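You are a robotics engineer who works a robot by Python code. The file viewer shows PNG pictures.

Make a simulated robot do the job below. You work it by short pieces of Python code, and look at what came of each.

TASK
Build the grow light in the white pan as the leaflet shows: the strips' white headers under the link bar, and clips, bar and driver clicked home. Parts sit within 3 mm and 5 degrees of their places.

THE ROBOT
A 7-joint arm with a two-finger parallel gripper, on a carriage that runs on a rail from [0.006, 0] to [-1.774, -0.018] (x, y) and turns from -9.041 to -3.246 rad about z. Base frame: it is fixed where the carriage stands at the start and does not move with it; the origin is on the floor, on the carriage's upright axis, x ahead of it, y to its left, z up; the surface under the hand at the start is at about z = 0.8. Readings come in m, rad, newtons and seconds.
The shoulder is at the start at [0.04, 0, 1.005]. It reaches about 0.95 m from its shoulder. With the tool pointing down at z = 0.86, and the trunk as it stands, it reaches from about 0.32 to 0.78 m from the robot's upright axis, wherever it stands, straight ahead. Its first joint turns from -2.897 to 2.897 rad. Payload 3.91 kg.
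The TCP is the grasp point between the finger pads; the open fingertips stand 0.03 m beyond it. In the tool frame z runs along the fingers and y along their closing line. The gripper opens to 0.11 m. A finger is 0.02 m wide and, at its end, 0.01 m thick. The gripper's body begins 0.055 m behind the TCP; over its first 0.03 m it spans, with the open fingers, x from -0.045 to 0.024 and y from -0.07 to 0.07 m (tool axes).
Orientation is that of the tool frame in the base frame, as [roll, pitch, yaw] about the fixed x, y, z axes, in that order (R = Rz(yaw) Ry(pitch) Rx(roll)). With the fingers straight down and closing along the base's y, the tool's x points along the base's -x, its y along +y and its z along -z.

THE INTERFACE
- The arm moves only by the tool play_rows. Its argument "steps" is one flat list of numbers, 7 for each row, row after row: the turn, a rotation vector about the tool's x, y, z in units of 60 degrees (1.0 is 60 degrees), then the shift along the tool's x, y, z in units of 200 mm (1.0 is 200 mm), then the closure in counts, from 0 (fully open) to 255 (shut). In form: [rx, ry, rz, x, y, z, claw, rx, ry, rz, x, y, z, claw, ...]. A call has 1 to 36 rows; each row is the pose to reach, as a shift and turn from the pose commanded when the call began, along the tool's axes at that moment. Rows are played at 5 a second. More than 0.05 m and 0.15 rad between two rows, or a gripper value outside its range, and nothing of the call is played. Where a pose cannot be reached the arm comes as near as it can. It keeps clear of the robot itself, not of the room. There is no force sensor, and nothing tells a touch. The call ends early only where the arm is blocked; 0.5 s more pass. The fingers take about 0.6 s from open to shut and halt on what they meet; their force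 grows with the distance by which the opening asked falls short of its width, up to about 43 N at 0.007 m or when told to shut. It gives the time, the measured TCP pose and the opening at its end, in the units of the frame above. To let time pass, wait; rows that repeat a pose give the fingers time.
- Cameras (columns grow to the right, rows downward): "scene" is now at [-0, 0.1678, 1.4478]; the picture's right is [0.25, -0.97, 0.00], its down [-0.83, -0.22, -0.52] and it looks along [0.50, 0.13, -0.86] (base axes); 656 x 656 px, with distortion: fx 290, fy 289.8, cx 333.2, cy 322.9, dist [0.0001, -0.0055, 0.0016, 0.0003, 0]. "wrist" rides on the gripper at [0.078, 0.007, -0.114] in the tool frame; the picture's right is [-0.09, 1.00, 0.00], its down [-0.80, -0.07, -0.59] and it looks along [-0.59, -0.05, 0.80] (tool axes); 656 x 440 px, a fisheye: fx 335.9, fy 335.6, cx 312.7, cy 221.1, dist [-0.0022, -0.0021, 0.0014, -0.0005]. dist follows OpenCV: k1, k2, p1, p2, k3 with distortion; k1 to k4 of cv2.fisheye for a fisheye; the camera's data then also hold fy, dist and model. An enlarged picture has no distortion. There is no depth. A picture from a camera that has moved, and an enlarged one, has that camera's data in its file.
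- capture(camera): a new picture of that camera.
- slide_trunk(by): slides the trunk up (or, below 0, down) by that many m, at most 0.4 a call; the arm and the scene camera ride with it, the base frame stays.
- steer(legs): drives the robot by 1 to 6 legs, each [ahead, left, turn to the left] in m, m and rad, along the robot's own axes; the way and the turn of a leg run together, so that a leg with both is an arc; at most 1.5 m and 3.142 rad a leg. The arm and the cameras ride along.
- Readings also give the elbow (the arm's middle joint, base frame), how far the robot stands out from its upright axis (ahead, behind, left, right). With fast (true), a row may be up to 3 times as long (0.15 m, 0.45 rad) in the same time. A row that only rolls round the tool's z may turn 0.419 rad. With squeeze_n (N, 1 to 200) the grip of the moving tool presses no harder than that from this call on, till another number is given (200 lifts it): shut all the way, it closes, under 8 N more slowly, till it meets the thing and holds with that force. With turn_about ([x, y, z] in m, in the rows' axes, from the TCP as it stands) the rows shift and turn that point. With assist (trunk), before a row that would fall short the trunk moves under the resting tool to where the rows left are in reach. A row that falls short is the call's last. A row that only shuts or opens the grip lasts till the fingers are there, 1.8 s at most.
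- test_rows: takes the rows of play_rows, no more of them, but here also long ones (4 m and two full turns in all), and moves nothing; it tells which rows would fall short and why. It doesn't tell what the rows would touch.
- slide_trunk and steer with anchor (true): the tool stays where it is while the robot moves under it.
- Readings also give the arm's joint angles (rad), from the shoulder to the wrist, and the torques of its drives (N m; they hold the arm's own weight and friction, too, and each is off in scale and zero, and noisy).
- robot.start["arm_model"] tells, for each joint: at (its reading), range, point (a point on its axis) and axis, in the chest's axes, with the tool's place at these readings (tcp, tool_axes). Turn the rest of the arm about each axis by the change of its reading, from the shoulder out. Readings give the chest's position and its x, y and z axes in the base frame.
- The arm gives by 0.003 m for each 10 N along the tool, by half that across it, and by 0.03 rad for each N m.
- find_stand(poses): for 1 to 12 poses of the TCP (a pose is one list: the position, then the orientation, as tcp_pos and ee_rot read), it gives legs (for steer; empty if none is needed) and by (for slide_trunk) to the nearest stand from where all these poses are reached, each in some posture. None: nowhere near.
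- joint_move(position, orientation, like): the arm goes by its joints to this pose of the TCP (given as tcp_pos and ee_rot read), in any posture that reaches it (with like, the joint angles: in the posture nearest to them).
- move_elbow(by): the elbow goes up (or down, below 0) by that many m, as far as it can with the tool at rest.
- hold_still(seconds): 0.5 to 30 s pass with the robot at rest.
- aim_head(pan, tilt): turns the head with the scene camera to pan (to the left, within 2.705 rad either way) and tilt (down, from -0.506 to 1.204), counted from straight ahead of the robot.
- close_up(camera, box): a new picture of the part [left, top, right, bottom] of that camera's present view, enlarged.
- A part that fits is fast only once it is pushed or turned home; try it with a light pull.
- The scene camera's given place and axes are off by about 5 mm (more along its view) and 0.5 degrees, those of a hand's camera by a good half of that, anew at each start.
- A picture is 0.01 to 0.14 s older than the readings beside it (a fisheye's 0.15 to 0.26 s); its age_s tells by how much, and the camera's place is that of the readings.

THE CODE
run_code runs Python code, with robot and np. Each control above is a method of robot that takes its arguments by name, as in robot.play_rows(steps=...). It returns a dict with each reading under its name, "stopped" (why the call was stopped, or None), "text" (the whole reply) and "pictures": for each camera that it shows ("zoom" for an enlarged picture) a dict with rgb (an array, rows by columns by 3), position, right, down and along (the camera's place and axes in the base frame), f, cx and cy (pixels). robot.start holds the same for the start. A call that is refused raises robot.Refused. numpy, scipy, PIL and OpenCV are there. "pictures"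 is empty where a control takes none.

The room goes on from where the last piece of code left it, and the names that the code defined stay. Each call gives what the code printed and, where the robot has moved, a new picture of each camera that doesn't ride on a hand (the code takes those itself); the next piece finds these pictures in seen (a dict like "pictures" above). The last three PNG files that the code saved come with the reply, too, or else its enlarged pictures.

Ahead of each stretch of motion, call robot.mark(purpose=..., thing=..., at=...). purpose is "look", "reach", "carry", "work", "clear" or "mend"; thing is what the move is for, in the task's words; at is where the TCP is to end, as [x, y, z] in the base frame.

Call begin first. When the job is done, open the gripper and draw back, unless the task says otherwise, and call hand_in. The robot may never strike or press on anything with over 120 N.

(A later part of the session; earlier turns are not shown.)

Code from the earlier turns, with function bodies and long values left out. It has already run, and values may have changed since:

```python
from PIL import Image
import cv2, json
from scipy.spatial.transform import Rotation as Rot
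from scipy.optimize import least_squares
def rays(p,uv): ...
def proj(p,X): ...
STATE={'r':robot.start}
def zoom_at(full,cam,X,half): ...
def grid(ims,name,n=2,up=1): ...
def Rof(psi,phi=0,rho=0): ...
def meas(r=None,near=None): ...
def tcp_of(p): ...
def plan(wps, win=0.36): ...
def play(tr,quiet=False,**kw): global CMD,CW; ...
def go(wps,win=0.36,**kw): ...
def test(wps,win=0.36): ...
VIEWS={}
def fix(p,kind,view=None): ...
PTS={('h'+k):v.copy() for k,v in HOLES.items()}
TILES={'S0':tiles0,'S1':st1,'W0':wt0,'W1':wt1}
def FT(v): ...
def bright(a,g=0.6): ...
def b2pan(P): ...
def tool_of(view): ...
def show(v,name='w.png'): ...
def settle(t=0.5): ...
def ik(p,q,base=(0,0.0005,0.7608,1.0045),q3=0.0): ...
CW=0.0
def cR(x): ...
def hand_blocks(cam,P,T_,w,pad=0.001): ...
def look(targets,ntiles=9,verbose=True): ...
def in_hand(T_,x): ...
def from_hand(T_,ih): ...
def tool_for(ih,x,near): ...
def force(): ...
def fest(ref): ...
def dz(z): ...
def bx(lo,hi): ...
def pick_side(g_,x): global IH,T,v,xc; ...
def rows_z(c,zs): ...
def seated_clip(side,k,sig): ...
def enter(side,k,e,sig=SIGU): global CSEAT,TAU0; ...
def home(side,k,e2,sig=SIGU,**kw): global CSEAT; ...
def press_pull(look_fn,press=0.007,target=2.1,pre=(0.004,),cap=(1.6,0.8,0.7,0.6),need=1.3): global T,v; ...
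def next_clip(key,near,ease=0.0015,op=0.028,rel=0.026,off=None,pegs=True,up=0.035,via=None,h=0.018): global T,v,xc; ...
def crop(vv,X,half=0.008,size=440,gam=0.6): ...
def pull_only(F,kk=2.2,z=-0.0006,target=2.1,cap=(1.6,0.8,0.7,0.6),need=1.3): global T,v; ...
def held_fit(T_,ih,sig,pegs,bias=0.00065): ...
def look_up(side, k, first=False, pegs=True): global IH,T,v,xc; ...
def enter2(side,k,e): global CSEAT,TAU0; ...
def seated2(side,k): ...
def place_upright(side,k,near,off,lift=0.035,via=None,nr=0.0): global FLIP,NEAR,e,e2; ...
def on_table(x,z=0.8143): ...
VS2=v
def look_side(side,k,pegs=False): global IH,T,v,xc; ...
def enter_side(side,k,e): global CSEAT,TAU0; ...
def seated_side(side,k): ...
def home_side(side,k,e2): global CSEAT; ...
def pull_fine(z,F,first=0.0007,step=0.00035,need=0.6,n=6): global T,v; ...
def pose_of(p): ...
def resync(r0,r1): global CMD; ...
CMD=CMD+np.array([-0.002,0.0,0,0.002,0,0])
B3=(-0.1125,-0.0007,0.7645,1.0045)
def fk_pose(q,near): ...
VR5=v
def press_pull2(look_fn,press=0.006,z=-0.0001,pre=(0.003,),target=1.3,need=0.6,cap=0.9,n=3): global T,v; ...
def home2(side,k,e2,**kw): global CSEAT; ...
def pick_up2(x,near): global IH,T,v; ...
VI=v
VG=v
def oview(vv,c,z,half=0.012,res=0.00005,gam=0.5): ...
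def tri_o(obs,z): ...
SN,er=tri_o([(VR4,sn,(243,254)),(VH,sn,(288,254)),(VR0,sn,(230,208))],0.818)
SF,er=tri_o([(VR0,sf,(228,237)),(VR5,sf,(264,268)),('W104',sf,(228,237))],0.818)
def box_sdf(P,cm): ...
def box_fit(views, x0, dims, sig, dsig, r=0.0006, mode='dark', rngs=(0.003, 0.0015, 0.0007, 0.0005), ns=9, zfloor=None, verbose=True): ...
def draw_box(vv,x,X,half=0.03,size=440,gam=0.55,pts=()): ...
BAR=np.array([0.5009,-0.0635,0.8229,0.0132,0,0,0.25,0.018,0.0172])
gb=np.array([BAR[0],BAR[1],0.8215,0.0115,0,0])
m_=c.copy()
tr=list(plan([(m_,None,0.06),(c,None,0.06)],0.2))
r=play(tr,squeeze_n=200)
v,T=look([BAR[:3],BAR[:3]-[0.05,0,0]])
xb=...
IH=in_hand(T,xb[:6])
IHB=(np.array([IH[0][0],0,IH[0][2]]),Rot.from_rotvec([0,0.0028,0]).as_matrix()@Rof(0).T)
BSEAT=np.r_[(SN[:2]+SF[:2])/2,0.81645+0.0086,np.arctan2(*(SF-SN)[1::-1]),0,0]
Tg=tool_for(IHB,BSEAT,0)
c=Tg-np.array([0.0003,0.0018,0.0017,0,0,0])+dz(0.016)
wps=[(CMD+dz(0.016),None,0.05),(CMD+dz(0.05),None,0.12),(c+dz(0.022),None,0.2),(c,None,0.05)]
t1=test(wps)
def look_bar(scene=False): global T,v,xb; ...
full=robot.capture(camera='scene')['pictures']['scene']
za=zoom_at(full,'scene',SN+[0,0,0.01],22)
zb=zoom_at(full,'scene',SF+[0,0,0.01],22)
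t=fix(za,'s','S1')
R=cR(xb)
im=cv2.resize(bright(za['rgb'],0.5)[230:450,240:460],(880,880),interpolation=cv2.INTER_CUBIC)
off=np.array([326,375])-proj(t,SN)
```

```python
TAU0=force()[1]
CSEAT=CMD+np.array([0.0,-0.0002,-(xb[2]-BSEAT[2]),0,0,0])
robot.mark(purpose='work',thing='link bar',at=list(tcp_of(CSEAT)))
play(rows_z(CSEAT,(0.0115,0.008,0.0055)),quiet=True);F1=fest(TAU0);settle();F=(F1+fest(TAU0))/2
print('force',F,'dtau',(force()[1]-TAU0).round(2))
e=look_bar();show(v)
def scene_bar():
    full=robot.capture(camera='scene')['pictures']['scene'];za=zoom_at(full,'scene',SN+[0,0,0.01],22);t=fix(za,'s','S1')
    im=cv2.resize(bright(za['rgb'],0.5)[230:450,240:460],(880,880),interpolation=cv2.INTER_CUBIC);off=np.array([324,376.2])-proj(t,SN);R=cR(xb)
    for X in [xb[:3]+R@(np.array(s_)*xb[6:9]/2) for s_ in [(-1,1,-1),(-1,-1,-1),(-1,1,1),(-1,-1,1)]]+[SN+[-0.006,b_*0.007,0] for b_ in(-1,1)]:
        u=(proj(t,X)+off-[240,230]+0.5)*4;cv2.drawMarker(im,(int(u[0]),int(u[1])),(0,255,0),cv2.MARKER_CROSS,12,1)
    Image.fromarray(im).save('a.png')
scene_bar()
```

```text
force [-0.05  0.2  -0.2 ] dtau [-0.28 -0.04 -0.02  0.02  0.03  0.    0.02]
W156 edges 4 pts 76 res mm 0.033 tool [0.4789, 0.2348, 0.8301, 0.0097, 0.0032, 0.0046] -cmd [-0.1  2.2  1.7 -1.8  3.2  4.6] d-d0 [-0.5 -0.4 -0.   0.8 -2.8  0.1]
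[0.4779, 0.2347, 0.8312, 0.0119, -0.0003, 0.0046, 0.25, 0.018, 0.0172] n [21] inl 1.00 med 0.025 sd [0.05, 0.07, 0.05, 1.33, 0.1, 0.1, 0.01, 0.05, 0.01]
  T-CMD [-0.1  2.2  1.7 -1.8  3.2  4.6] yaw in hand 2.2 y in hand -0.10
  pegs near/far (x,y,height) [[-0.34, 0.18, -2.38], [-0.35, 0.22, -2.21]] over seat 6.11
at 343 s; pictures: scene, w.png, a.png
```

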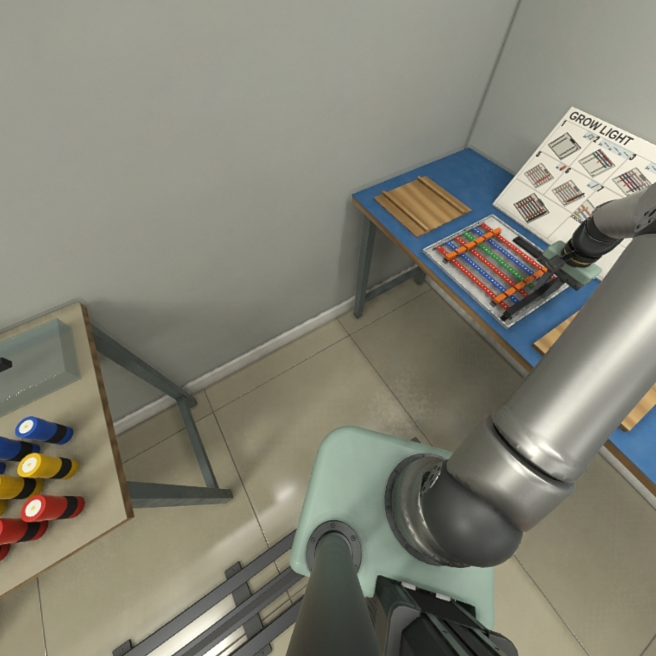

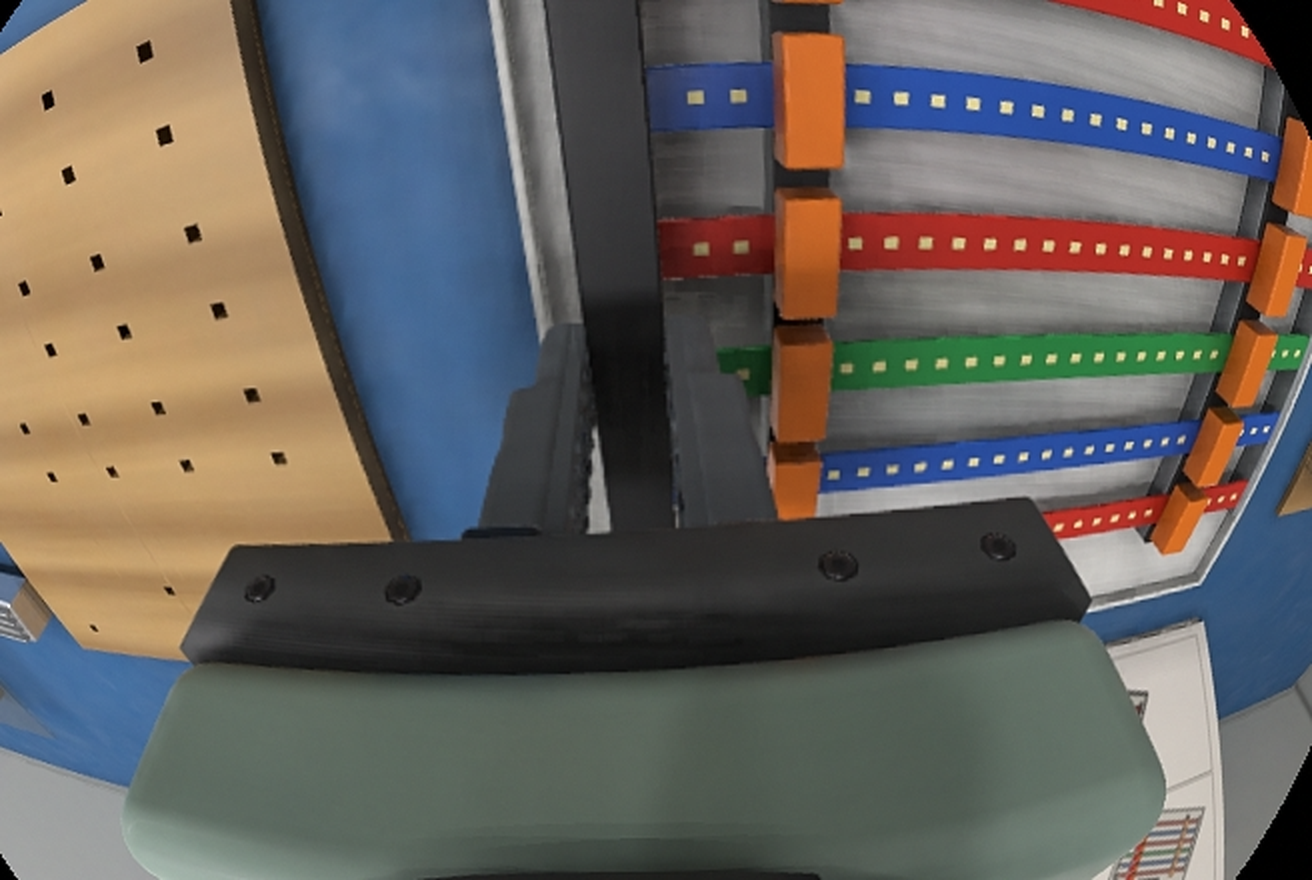

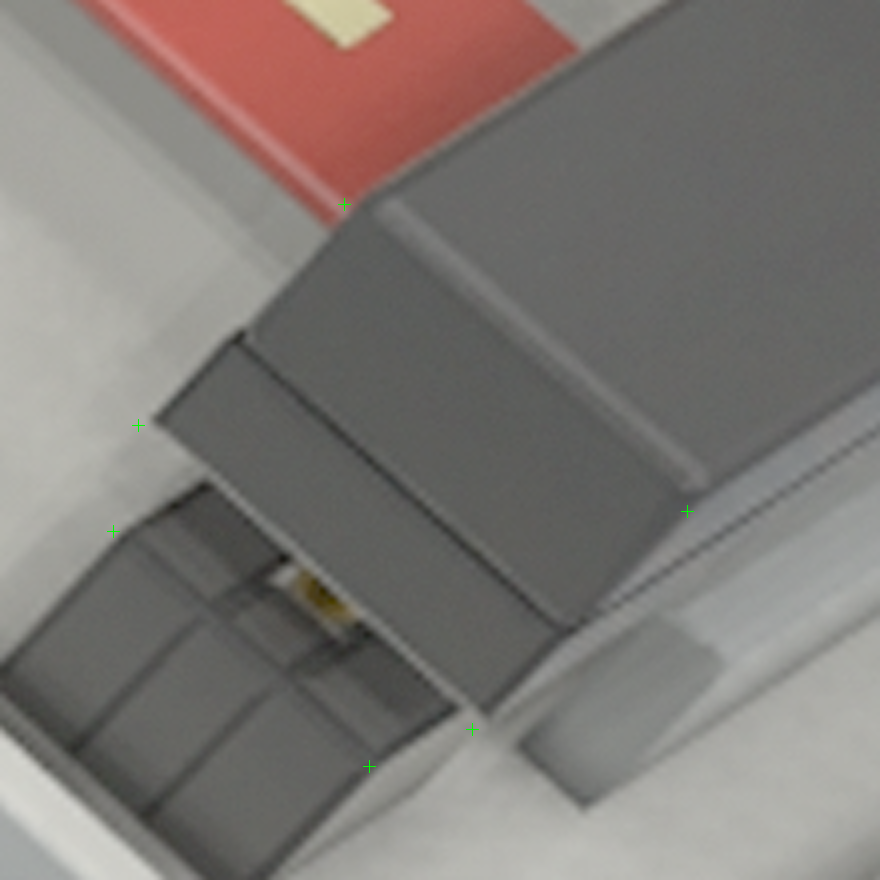

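```python
CSEAT=CMD+dz(-(xb[2]-BSEAT[2]))
play(rows_z(CSEAT,(0.0035,0.0015)),quiet=True);F=fest(TAU0);print('at 1.5 mm',F,'dtau',(force()[1]-TAU0).round(2))
if F[2]>-3:
    play(rows_z(CSEAT,(-0.0015,-0.005,-0.009,-0.009)),quiet=True);Fp=fest(TAU0);print('press',Fp)
    play(rows_z(CSEAT,(-0.005,-0.0018,-0.0002)),quiet=True);F1=fest(TAU0);settle();F=(F1+fest(TAU0))/2;print('eased',F)
e=look_bar();show(v);scene_bar()
```

```text
at 1.5 mm [ 0.5  0.3 -1.8] dtau [-0.24  1.16 -0.16  0.12  0.03 -0.1   0.  ]
press [  2.9   3.7 -19.6]
eased [-1.9  1.1 -2.9]
W157 edges 5 pts 91 res mm 0.037 tool [0.4791, 0.2346, 0.8239, 0.0097, 0.0033, 0.0034] -cmd [ 0.2  2.1  1.8 -1.8  3.3  3.4] d-d0 [ 0.9 -1.7 -0.8 -0.4 -3.1 -0.4]
[0.4782, 0.2346, 0.825, 0.0127, -0.0005, 0.0034, 0.25, 0.0179, 0.0172] n [22] inl 1.00 med 0.017 sd [0.05, 0.05, 0.05, 0.98, 0.1, 0.1, 0.01, 0.05, 0.01]
  T-CMD [ 0.2  2.1  1.8 -1.8  3.3  3.4] yaw in hand 3.0 y in hand -0.03
  pegs near/far (x,y,height) [[-0.08, -0.03, -8.54], [-0.09, 0.21, -8.33]] over seat -0.03
at 346 s; pictures: scene, w.png, a.png
```

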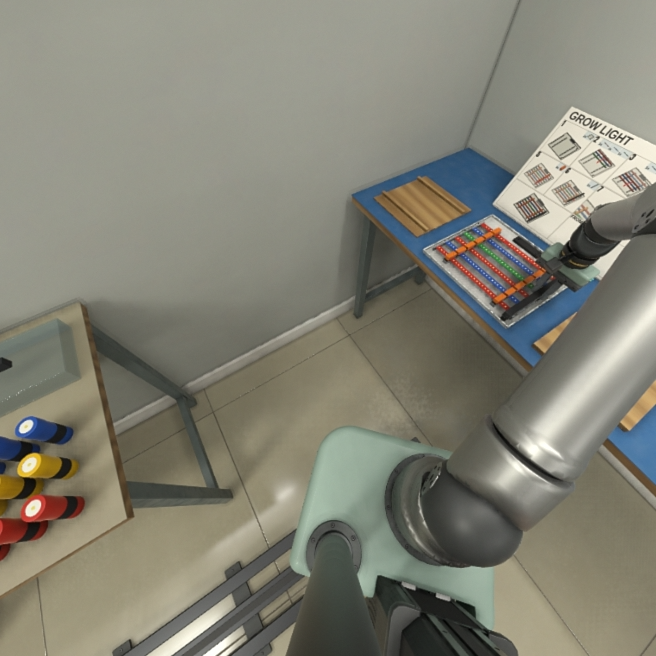

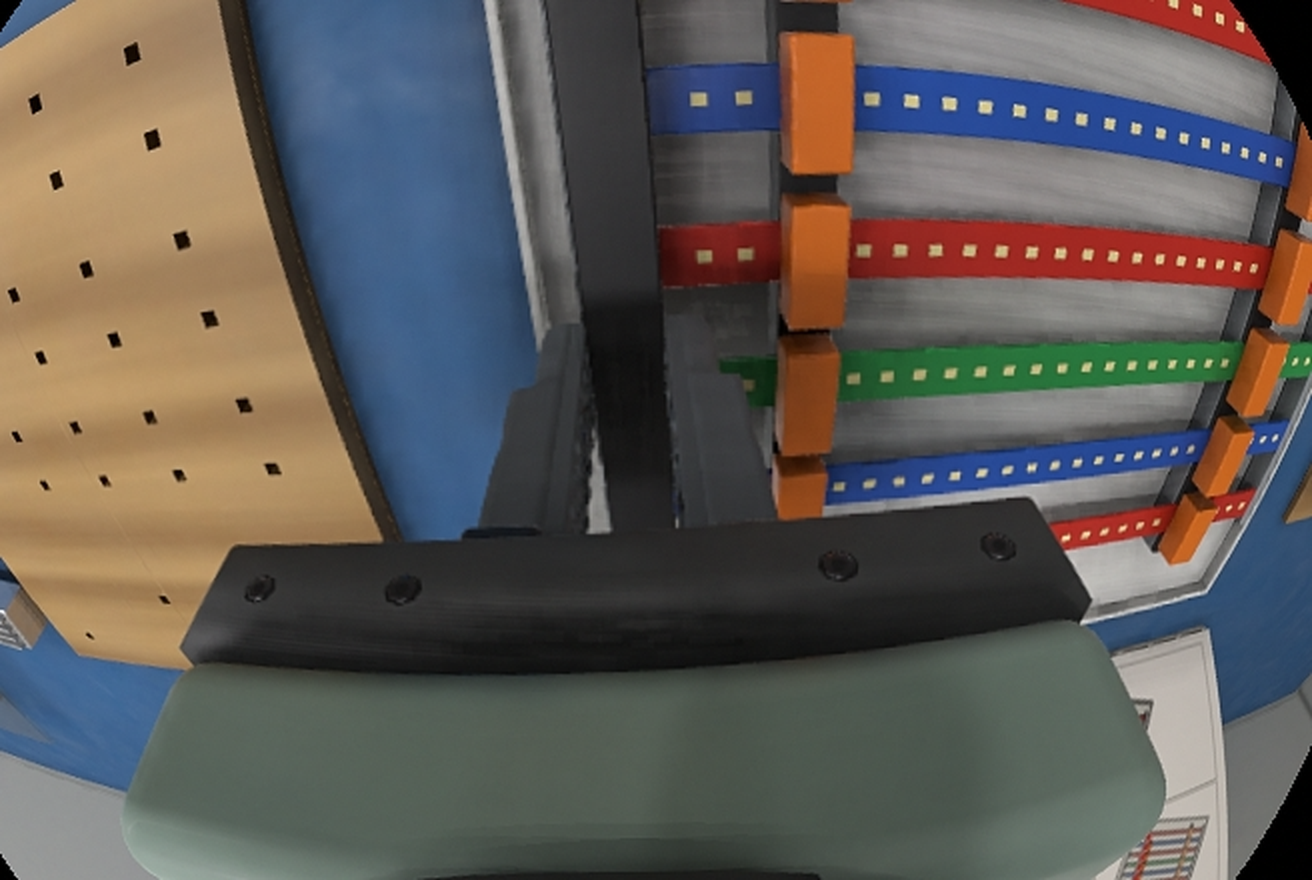

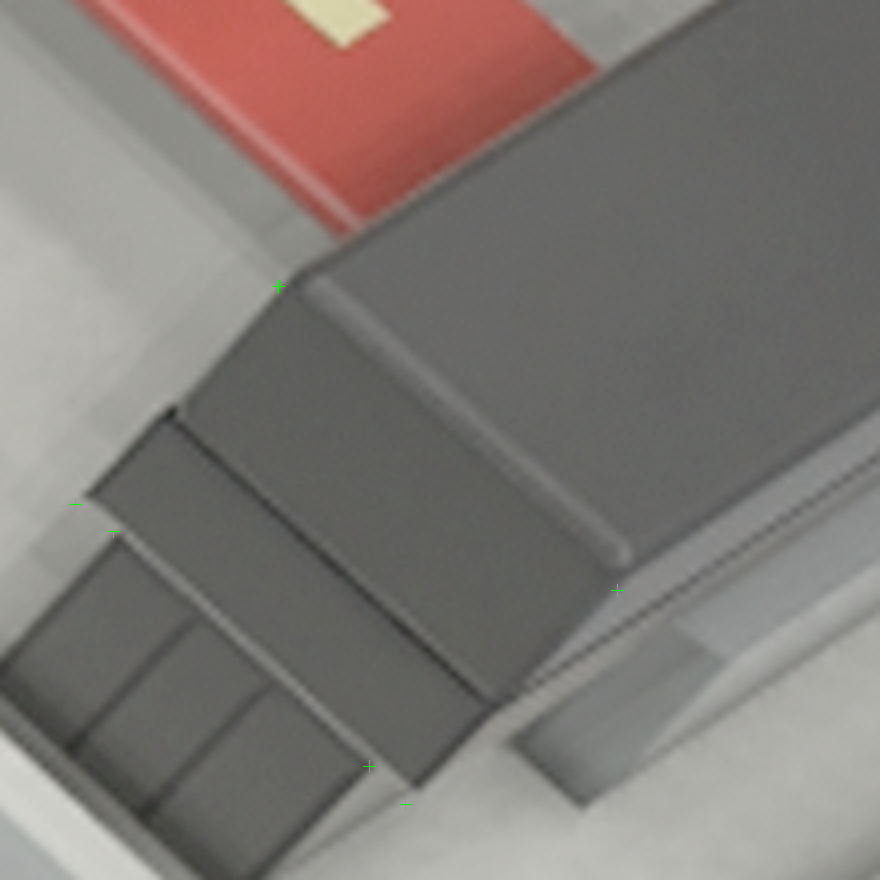

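```python
z=-0.0002;z_ref=T[2];res=None
for it in range(4):
    z+=float(np.clip((1.5-F[2])/2.2,0.4,1.0))/1000
    play(rows_z(CSEAT,(z,)),quiet=True);F1=fest(TAU0);settle();F=(F1+fest(TAU0))/2
    v,T=look([CMD[:3]],ntiles=6,verbose=False);rise=(T[2]-z_ref)*1000
    print('  pull cmd %.1f'%(z*1000),'force',F.round(1),'rise %.2f'%rise,'xy',(T[:2]*1000).round(2))
    if rise>0.4: res=False;break
    if F[2]>1.0: res=True;break
print(res);show(v)
```

```text
pull cmd 0.8 force [ 1.   2.4 -1.2] rise -0.01 xy [479.13 234.6 ]
  pull cmd 1.8 force [1.  2.4 0.8] rise -0.01 xy [479.14 234.6 ]
  pull cmd 2.2 force [0.7 2.4 3. ] rise -0.01 xy [479.14 234.61]
True
at 348 s; pictures: scene, w.png
```

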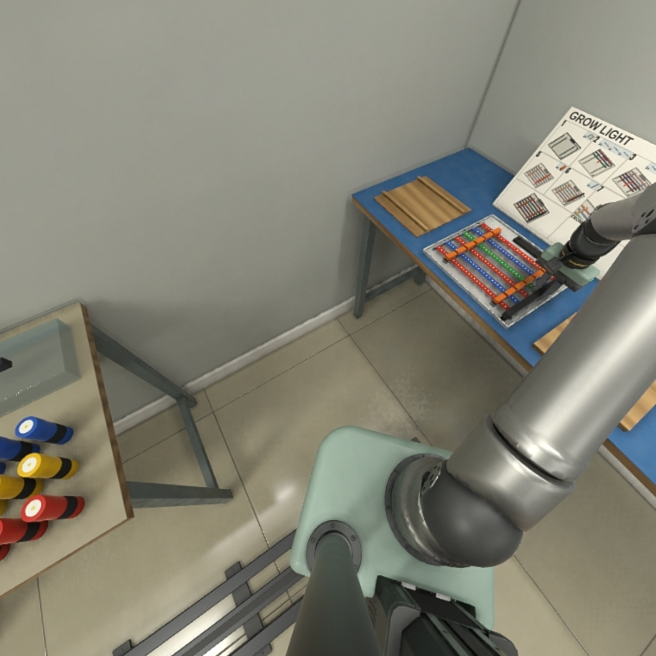

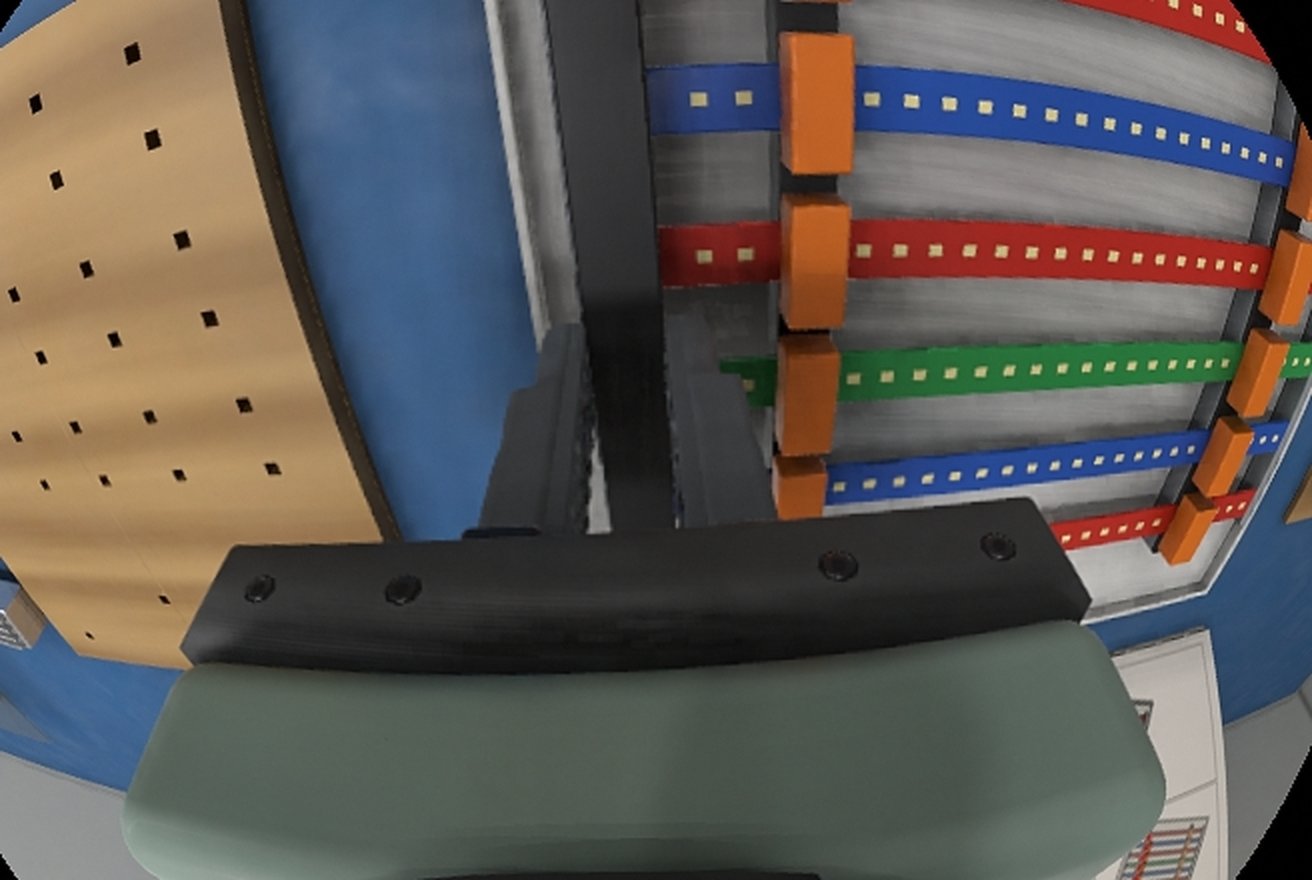

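```python
xd0=np.array([0.60,-0.16,0.818,1.57,0,0,0.09,0.03,0.02])
print([k for k in TILES if k in('W0','W1','S0','S1')])
grid([draw_box(vv,xd0,xd0[:3],half=0.075,size=520,gam=0.7) for vv in ('W0','W1','S0',VS2,VG,VI)],'a.png',n=3)
grid([oview(VR5,np.array([0.617,y_,0]),0.813,gam=0.45) for y_ in (0.338,0.408)],'b.png')
print({k:np.round(PTS[k],4).tolist() for k in PTS if k.startswith('he')})
```

```text
['S0', 'S1', 'W0', 'W1']
{'he0': [0.5839, 0.0925, 0.8142], 'he1': [0.5847, 0.0225, 0.8143]}
at 348 s; pictures: a.png, b.png
```

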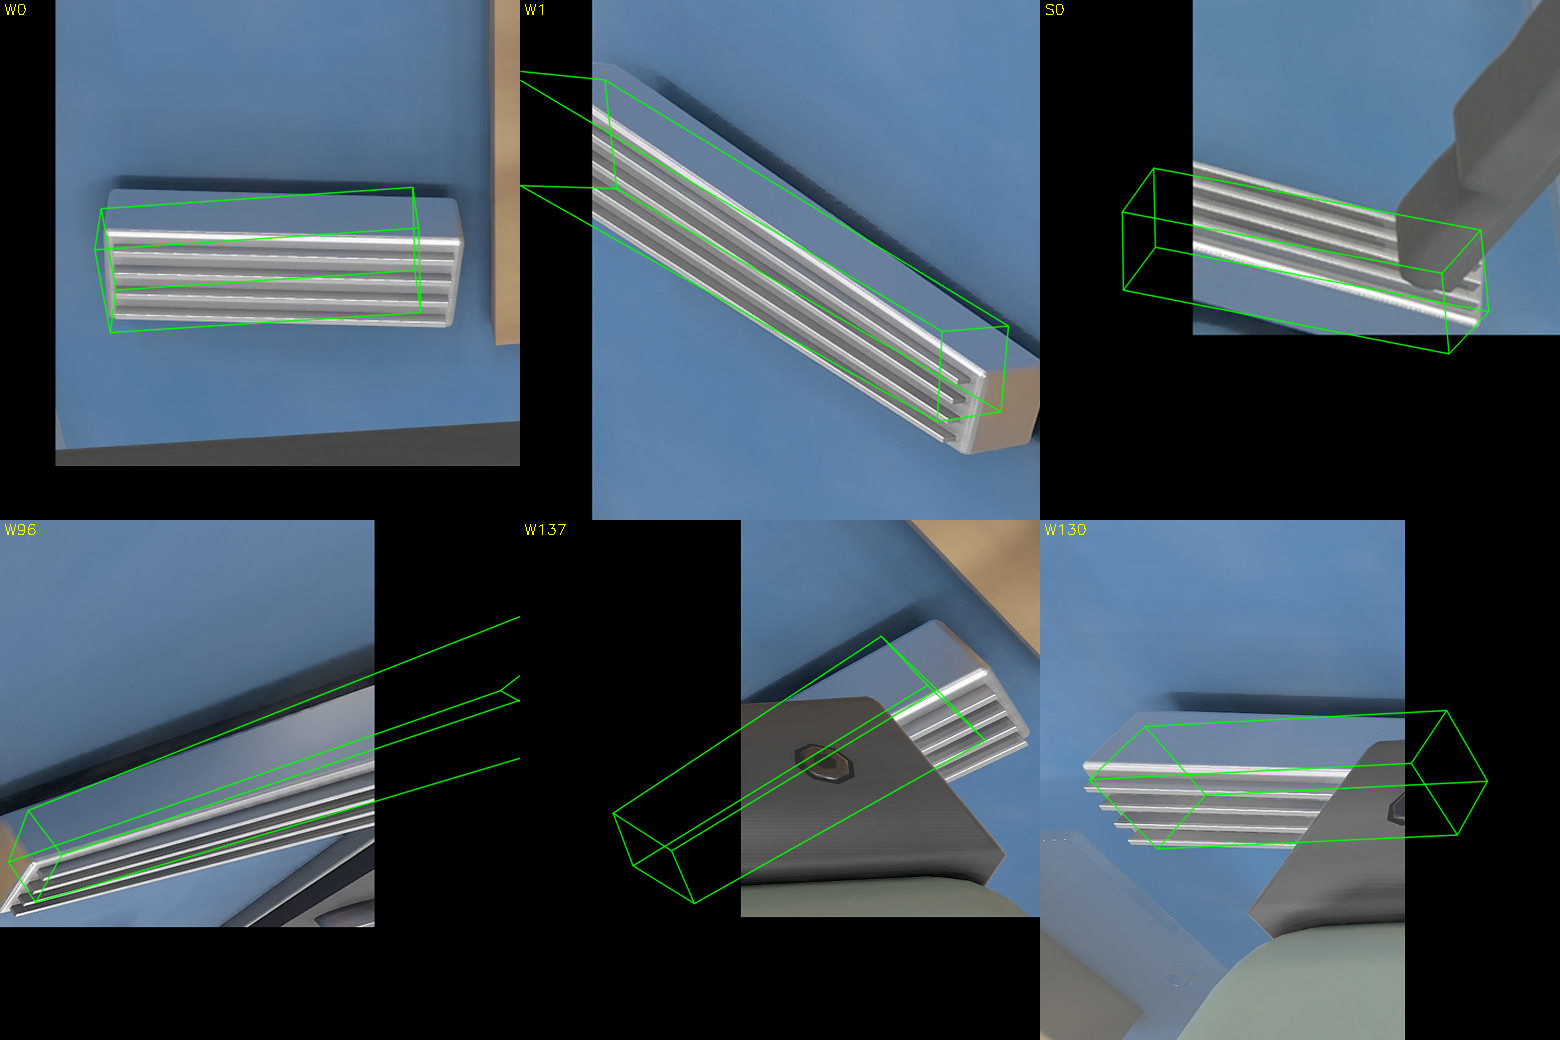

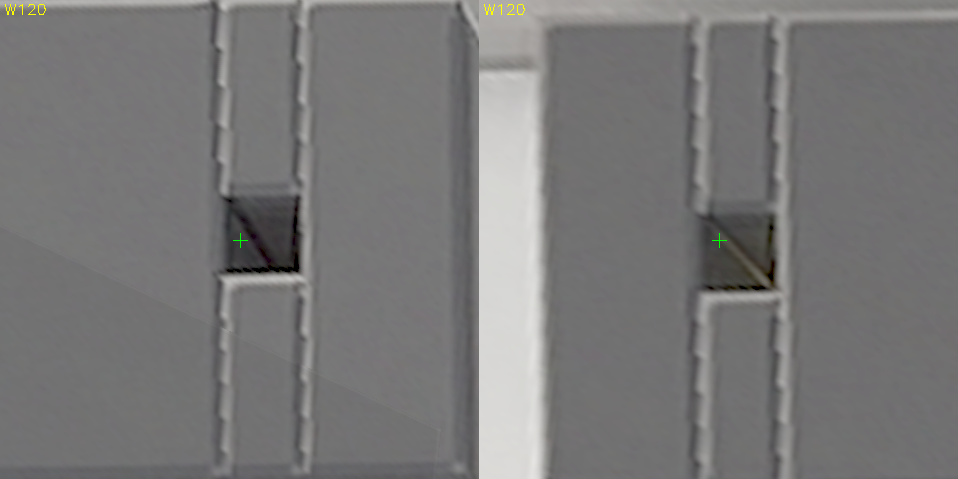

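```python
def crop_map(vv,X,half,size):
    best=None
    for t in FT(vv):
        dep=(X-t['position'])@t['along']
        if dep<0.03: continue
        u=proj(t,X);m=min(u.min(),(655-u).min())*dep/t['f'];sc_=min(m,half*0.7)*1000+t['f']*1e-4
        if best is None or sc_>best[0]: best=(sc_,t,u,dep)
    _,t,u,dep=best;k=size/2/(half*t['f']/dep);return t,k,size/2-k*u
# box x axis = +y of the base; box y axis = -x (towards the robot)
picks=[('W0',(-1,1,1),(105,234)),('W0',(1,1,1),(464,241)),('W0',(-1,1,-1),(109,188)),('W0',(1,1,-1),(458,198)),('W0',(-1,-1,1),(112,320)),('W0',(1,-1,1),(454,327)),
       ('W1',(1,1,1),(468,374)),('W1',(1,-1,1),(450,457)),('W1',(1,-1,-1),(512,443)),(VG,(1,1,-1),(418,97)),(VG,(1,1,1),(471,147)),(VG,(1,-1,1),(512,219)),(VI,(-1,1,-1),(100,190)),(VI,(-1,1,1),(42,246))]
OB=[]
for vv,sg,uv in picks:
    t,k,o=crop_map(vv,xd0[:3],0.075,520);OB.append((t['position'],rays(t,(np.array(uv)-o)/k)[0],np.array(sg)))
def f(p):
    x=np.r_[p[:4],0,0];return np.concatenate([np.cross(x[:3]+cR(x)@(sg*p[4:]/2)-o,d) for o,d,sg in OB])*1000
r_=least_squares(f,[0.6,-0.155,0.818,1.6,0.1,0.03,0.02],x_scale=0.001);print(r_.x.round(4),np.abs(r_.fun).max().round(2),np.median(abs(r_.fun)).round(2))
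xd=np.r_[r_.x[:4],0,0,r_.x[4:]]
grid([draw_box(vv,xd,xd0[:3],half=0.075,size=520,gam=0.7) for vv in ('W0','W1','S0',VS2,VG,VI)],'a.png',n=3)
cand=[]
for vv in TILES:
    if VIEWS[vv]['kind']!='w' or not TILES[vv]: continue
    try: ts=FT(vv)
    except Exception: continue
    ok=[]
    for X in (np.array([0.6175,0.3369,0.813]),np.array([0.6164,0.4071,0.813])):
        o=False
        for t in ts:
            dep=(X-t['position'])@t['along']
            if dep>0.03 and 30<proj(t,X).min() and proj(t,X).max()<625 and t['f']>1500: o=True
        ok.append(o and not hand_blocks(ts[0]['position'],X[None],tool_of(vv),VIEWS[vv].get('gw',0.03))[0])
    if any(ok): cand.append((vv,ok,ts[0]['position'].round(2).tolist()))
print(cand)
```

```text
[ 0.5989 -0.1533  0.8194  1.46    0.0988  0.0309  0.021 ] 1.09 0.24
[('W2', [False, True], [0.47, 0.27, 1.1])]
at 348 s; pictures: a.png
```

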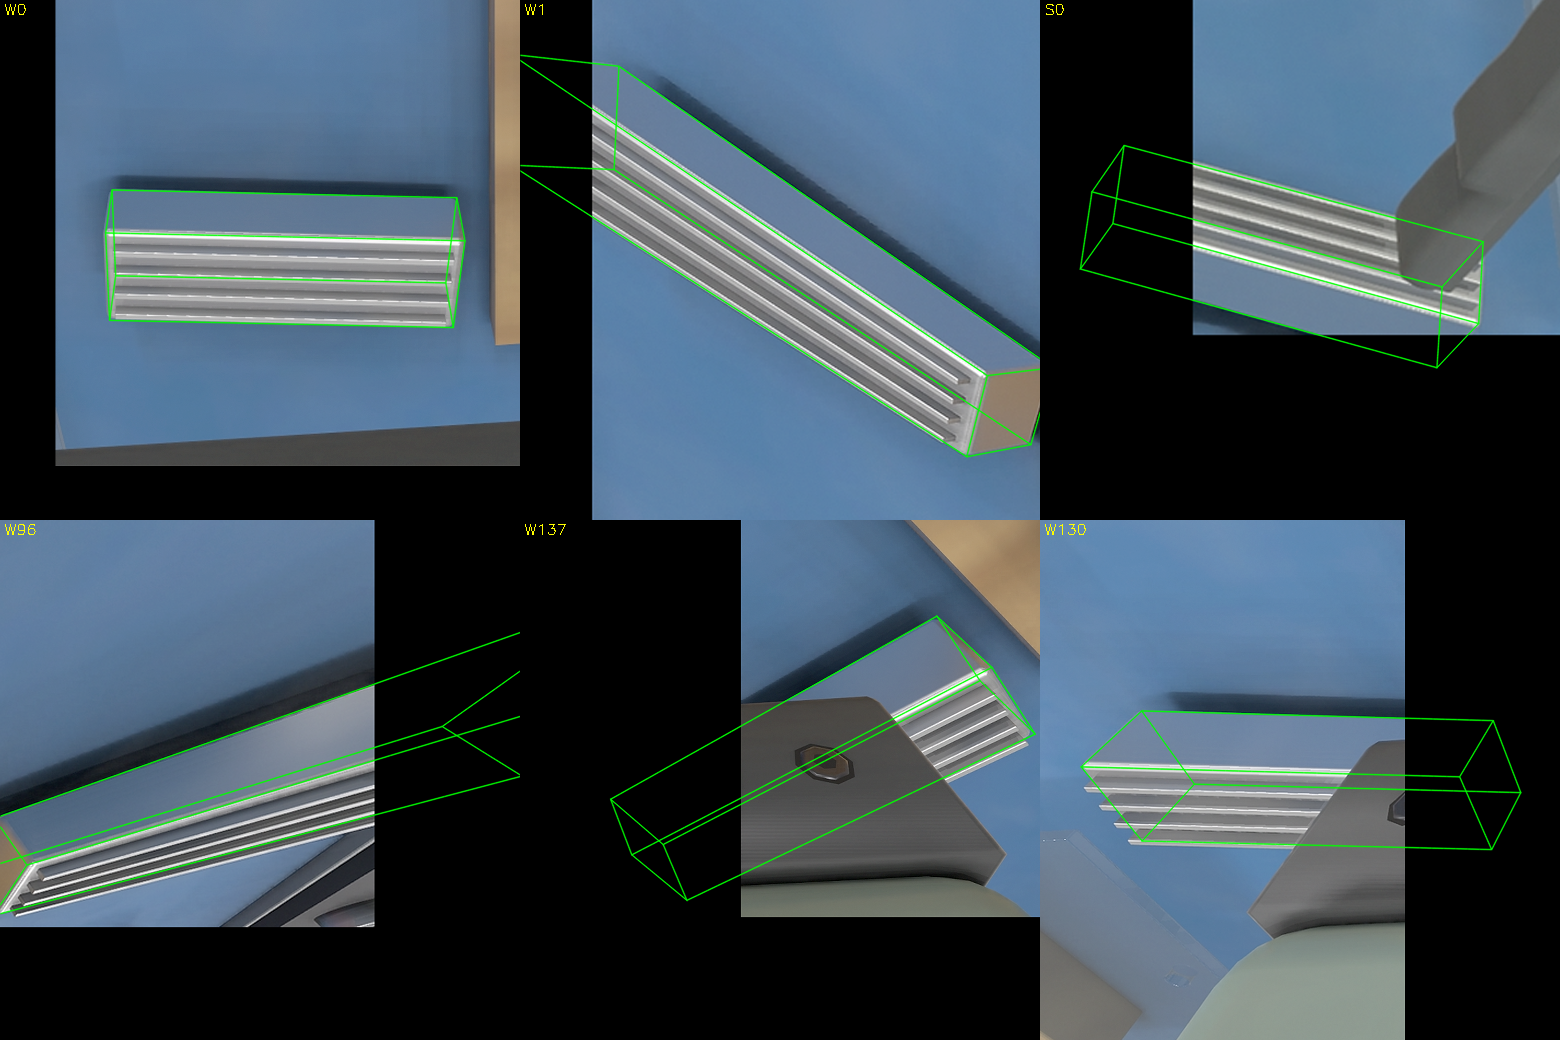

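```python
DRV=xd.copy();DRV[6:]=[0.1,0.032,0.022]
HP=[np.array([0.6175,0.3369,0.813]),np.array([0.6164,0.4071,0.813])]
cand=[]
for vv in TILES:
    if VIEWS[vv]['kind']!='w' or not TILES[vv]: continue
    ts=FT(vv);ok=[]
    for X in HP:
        o=0
        for t in ts:
            dep=(X-t['position'])@t['along']
            if dep>0.03 and 15<proj(t,X).min() and proj(t,X).max()<640: o=max(o,t['f']/dep/1000)
        if o and hand_blocks(ts[0]['position'],X[None],tool_of(vv),VIEWS[vv].get('gw',0.03))[0]: o=0
        ok.append(round(o,1))
    if max(ok)>2: cand.append((vv,ok,ts[0]['position'].round(2).tolist()))
for c_ in cand: print(c_)
```

```text
('W2', [np.float64(5.3), np.float64(5.3)], [0.47, 0.27, 1.1])
('W29', [0, np.float64(6.0)], [0.46, 0.52, 0.93])
('W30', [0, np.float64(6.1)], [0.46, 0.52, 0.93])
('W118', [np.float64(2.5), np.float64(2.2)], [0.19, -0.03, 0.91])
('W119', [np.float64(2.6), np.float64(2.4)], [0.19, -0.03, 0.89])
('W120', [np.float64(4.2), np.float64(4.1)], [0.39, 0.19, 0.98])
('W121', [np.float64(4.0), np.float64(4.5)], [0.39, 0.19, 0.97])
('W122', [np.float64(3.9), np.float64(4.5)], [0.39, 0.19, 0.97])
('W123', [np.float64(4.0), np.float64(4.5)], [0.39, 0.19, 0.97])
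('W130', [np.float64(3.5), 0], [0.43, 0.04, 0.98])
at 348 s; pictures: none, as the robot has not moved
```

```python
grid([oview('W2',HP[0],0.813,gam=0.45),oview('W130',HP[0],0.813,gam=0.45),oview('W122',HP[0],0.813,gam=0.45),oview('W2',HP[1],0.813,gam=0.45),oview('W29',HP[1],0.813,gam=0.45),oview('W122',HP[1],0.813,gam=0.45)],'a.png',n=3)
```

```text
at 348 s; pictures: a.png
```

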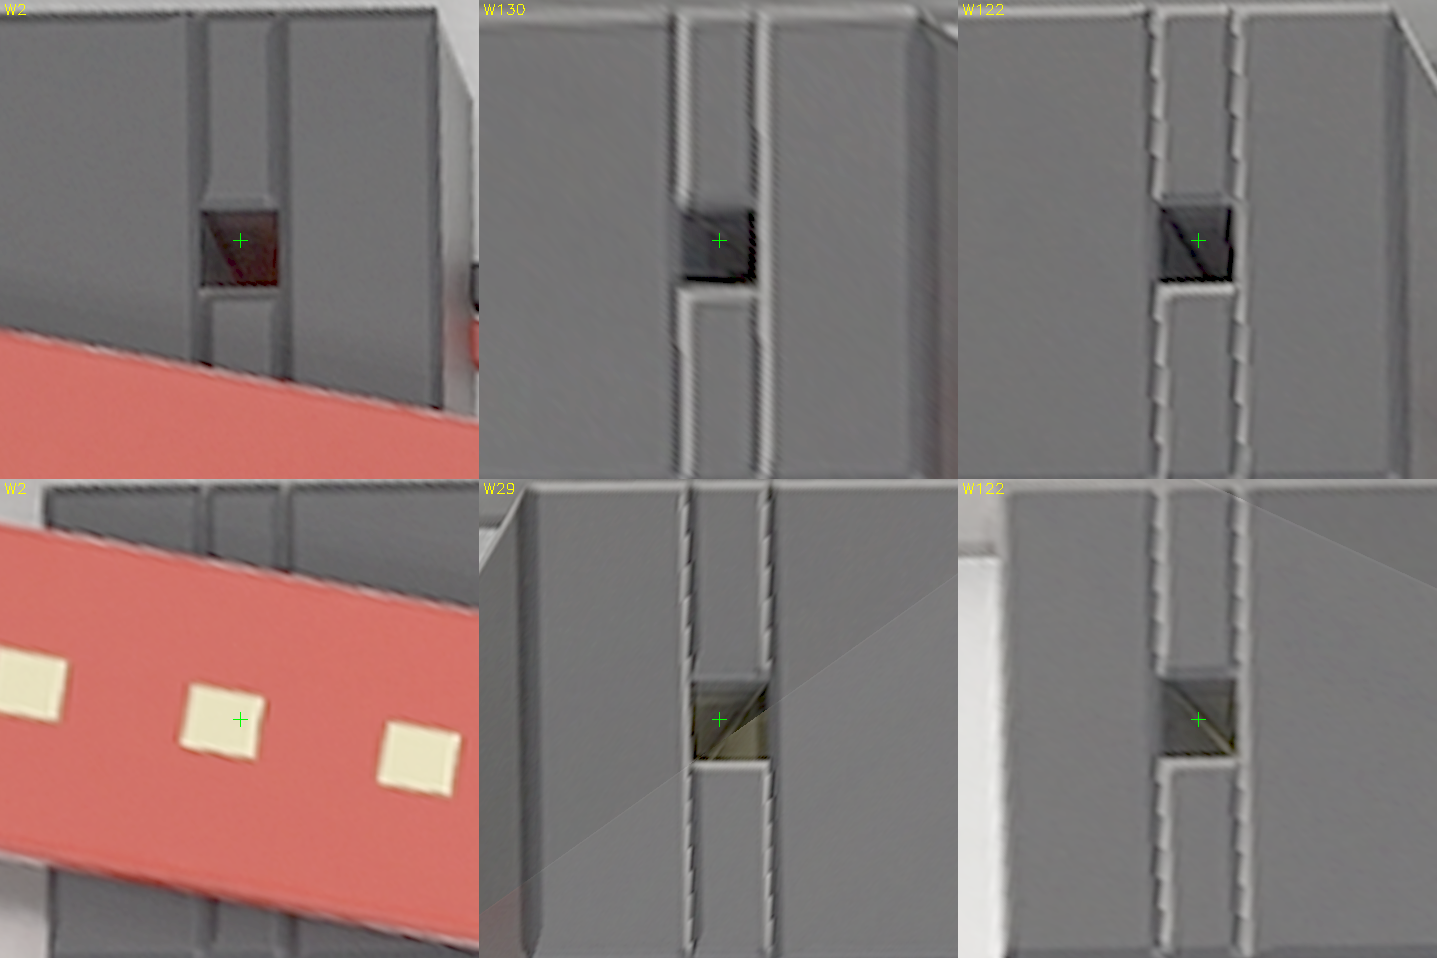

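```python
P0,er=tri_o([('W2',HP[0],(240,249)),('W130',HP[0],(239,244)),('W122',HP[0],(238,243))],0.813);print(P0.round(5),b2pan(P0).round(5),er)
P1,er=tri_o([('W29',HP[1],(251,241)),('W122',HP[1],(240,239))],0.813);print(P1.round(5),b2pan(P1).round(5),er)
B0=(0,0.0005,0.7625,1.0045)
for base,nm in ((B3,'back'),(B0,'front')):
  for psi in (1.46,1.46-np.pi):
    for p in ([0.5989,-0.1533,0.82,psi,0,0],[0.5989,-0.1533,0.87,psi,0,0],[0.617,0.372,0.825,psi+0.123,0,0],[0.617,0.372,0.87,psi+0.123,0,0]):
        qq,er=ik(np.array(p),np.array([0.5,0.9,0,1.2,0,1.0,-psi+0.4]),base=base);print(nm,np.round(p,2),qq.round(2),round(er,1))
```

```text
[0.61712 0.33685 0.81309] [ 0.14008 -0.03507  0.81309] [np.float64(0.11), np.float64(0.1), np.float64(0.05)]
[0.61607 0.40675 0.81324] [0.13986 0.03484 0.81324] [np.float64(0.02), np.float64(0.02)]
back [ 0.6  -0.15  0.82  1.46  0.    0.  ] [ 1.02  1.1  -0.    0.83  0.    1.22 -1.72] 0.0
back [ 0.6  -0.15  0.87  1.46  0.    0.  ] [ 1.02  1.05 -0.    0.78  0.    1.31 -1.72] 0.0
back [0.62 0.37 0.82 1.58 0.   0.  ] [ 0.28  1.4  -0.24  0.2   0.24  1.48 -1.15] 32.3
back [0.62 0.37 0.87 1.58 0.   0.  ] [ 0.28  1.35 -0.31  0.2   0.31  1.53 -1.16] 36.0
back [ 0.6  -0.15  0.82 -1.68  0.    0.  ] [ 1.02  1.1  -0.    0.83  0.    1.22  1.42] 0.0
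back [ 0.6  -0.15  0.87 -1.68  0.    0.  ] [ 1.02  1.05 -0.    0.78  0.    1.31  1.42] 0.0
back [ 0.62  0.37  0.82 -1.56  0.    0.  ] [ 0.28  1.4  -0.27  0.2   0.27  1.48  1.99] 32.3
back [ 0.62  0.37  0.87 -1.56  0.    0.  ] [ 0.28  1.35 -0.28  0.2   0.27  1.53  1.99] 36.0
front [ 0.6  -0.15  0.82  1.46  0.    0.  ] [ 1.07  0.77 -0.    1.47 -0.    0.9  -1.77] 0.0
front [ 0.6  -0.15  0.87  1.46  0.    0.  ] [ 1.07  0.71 -0.    1.44 -0.    1.   -1.77] 0.0
front [0.62 0.37 0.82 1.58 0.   0.  ] [ 0.23  1.    0.    1.02  0.    1.13 -1.05] 0.0
front [0.62 0.37 0.87 1.58 0.   0.  ] [ 0.23  0.95  0.    0.98  0.    1.21 -1.05] 0.0
front [ 0.6  -0.15  0.82 -1.68  0.    0.  ] [ 1.07  0.77 -0.    1.47 -0.    0.9   1.37] 0.0
front [ 0.6  -0.15  0.87 -1.68  0.    0.  ] [ 1.07  0.71 -0.    1.44 -0.    1.    1.37] 0.0
front [ 0.62  0.37  0.82 -1.56  0.    0.  ] [0.23 1.   0.   1.02 0.   1.13 2.09] 0.0
front [ 0.62  0.37  0.87 -1.56  0.    0.  ] [0.23 0.95 0.   0.98 0.   1.21 2.09] 0.0
at 348 s; pictures: none, as the robot has not moved
```

```python
robot.mark(purpose='clear',thing='link bar',at=list(tcp_of(CMD+dz(0.05))))
c=CMD+dz(-0.0012)
play([np.r_[c,CW],np.r_[c,0.030]],quiet=True)
go([(CMD+dz(0.028),None,0.10),(CMD+np.array([0,-0.025,0.06,-0.25,0,0]),0.046,0.2)],quiet=True)
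r0=STATE['r']
gd=np.array([DRV[0],DRV[1],0.8175,DRV[3]-np.pi,0,0])
robot.mark(purpose='reach',thing='driver',at=list(tcp_of(gd)))
r=robot.steer(legs=[[0.0729,-0.0685,0.0]]);STATE['r']=r;print(r['stopped'],r['chest position'],r['chest axes'][0],r['t'])
resync(r0,r);print(CMD.round(4),((meas()-CMD)*1000).round(1))
v,T=look([SF+[0,0,0.008],HP[0],HP[1]]);VF=v;show(v)
```

```text
None [-0.0122, 0.0005, 1.004] [0.7233, 0.6905, 0.0002] 352.2
[ 0.5793  0.2092  0.8833 -0.2404  0.      0.    ] [ 0.1  0.7  2.1  0.8  1.  -0.6]
W161 edges 5 pts 90 res mm 0.035 tool [0.579, 0.2127, 0.886, -0.2403, 0.0022, -0.0011] -cmd [-0.3  3.5  2.7  0.1  2.2 -1.1] d-d0 [-0.6  0.2 -1.8 -0.2 -1.4  1.4]
at 352 s; pictures: scene, w.png
```

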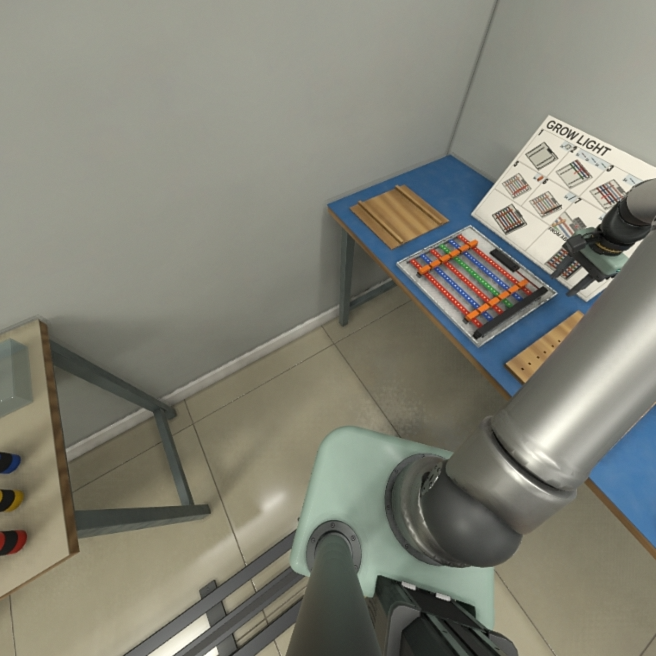

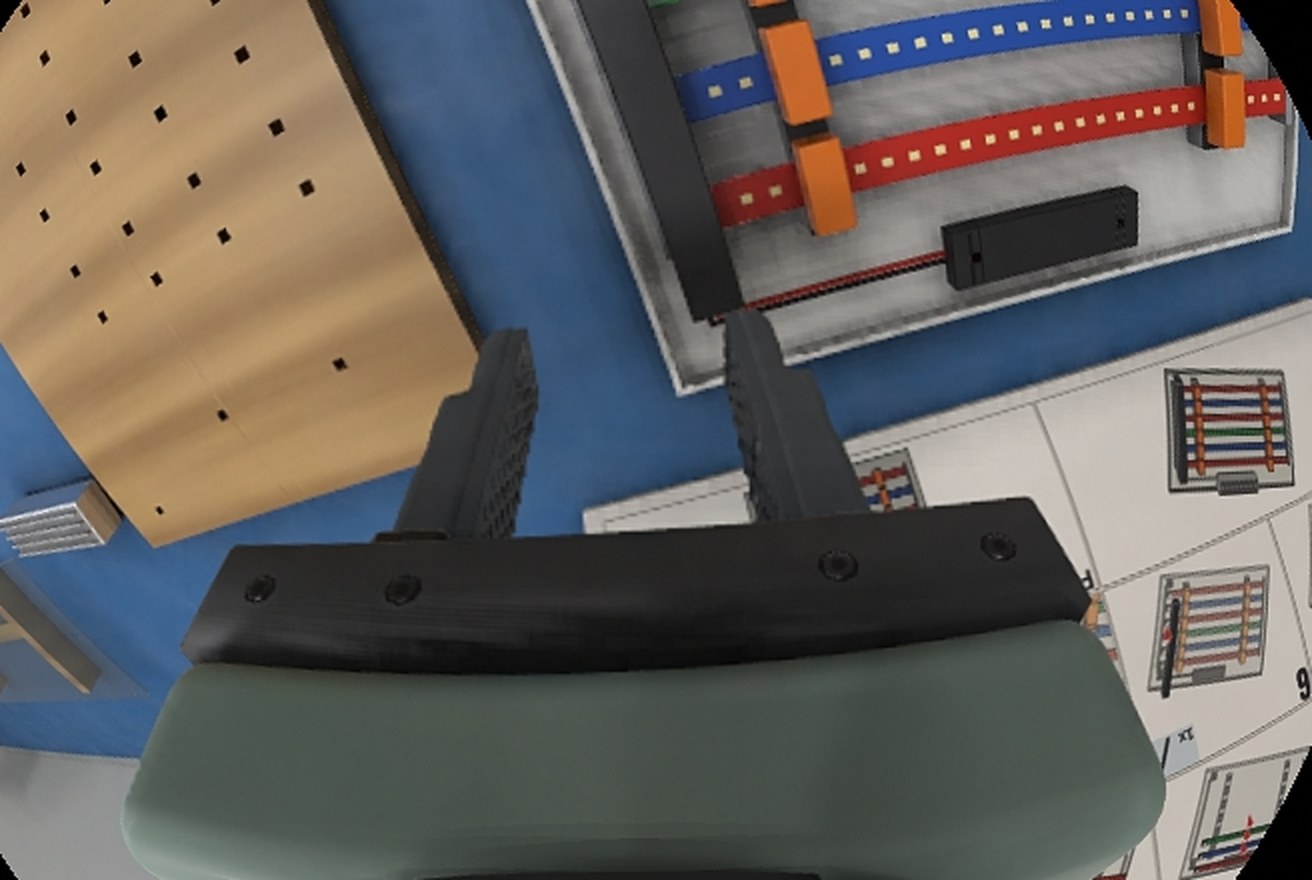

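```python
xbs=np.r_[BSEAT,0.25,0.0179,0.0172]
grid([oview(VF,HP[0],0.813,gam=0.45),oview(VF,HP[1],0.813,gam=0.45),draw_box(VF,xbs,SF+[0,0,0.008],size=479)],'b.png',n=3)
hov=gd-np.array([0.0003,0.0035,0.002,0,0,0]);hov[2]=0.8435
wps=[(hov+dz(0.028),0.048,0.22),(hov,0.048,0.08)]
t1=test(wps);assert 'every row' in t1,t1
go(wps);settle()
v,T=look([DRV[:3]+[0,0.045,0],DRV[:3],DRV[:3]-[0,0.045,0]]);VD=v;print('T-CMD',((T-CMD)*1000).round(1));show(v)
grid([draw_box(v,DRV,DRV[:3]+[0,y_,0.008],size=520,gam=0.9) for y_ in (0.045,0,-0.045)],'a.png',n=3)
```

```text
t 356.1 rows 14 cmd [ 0.5986 -0.1568  0.8435 -1.6816  0.      0.    ] meas-cmd mm [-0.1 -0.2  2.8] mrad [-0.   2.  -1.6] grip 0.0475 q [0.817, 0.803, -0.403, 1.4, 0.339, 1.009, 1.155] tau [-0.73, -22.87, -3.45, -7.06, 0.01, -0.15, 0.02]
W162 edges 0 pts 9 res mm 0.018 tool [0.5997, -0.1533, 0.8464, -1.6828, 0.0001, -0.0026] -cmd [ 1.   3.5  2.9 -1.2  0.1 -2.6] d-d0 [ 0.3  0.   0.1 -0.1 -0.2  1.4]
T-CMD [ 1.   3.5  2.9 -1.2  0.1 -2.6]
at 357 s; pictures: scene, b.png, w.png, a.png
```

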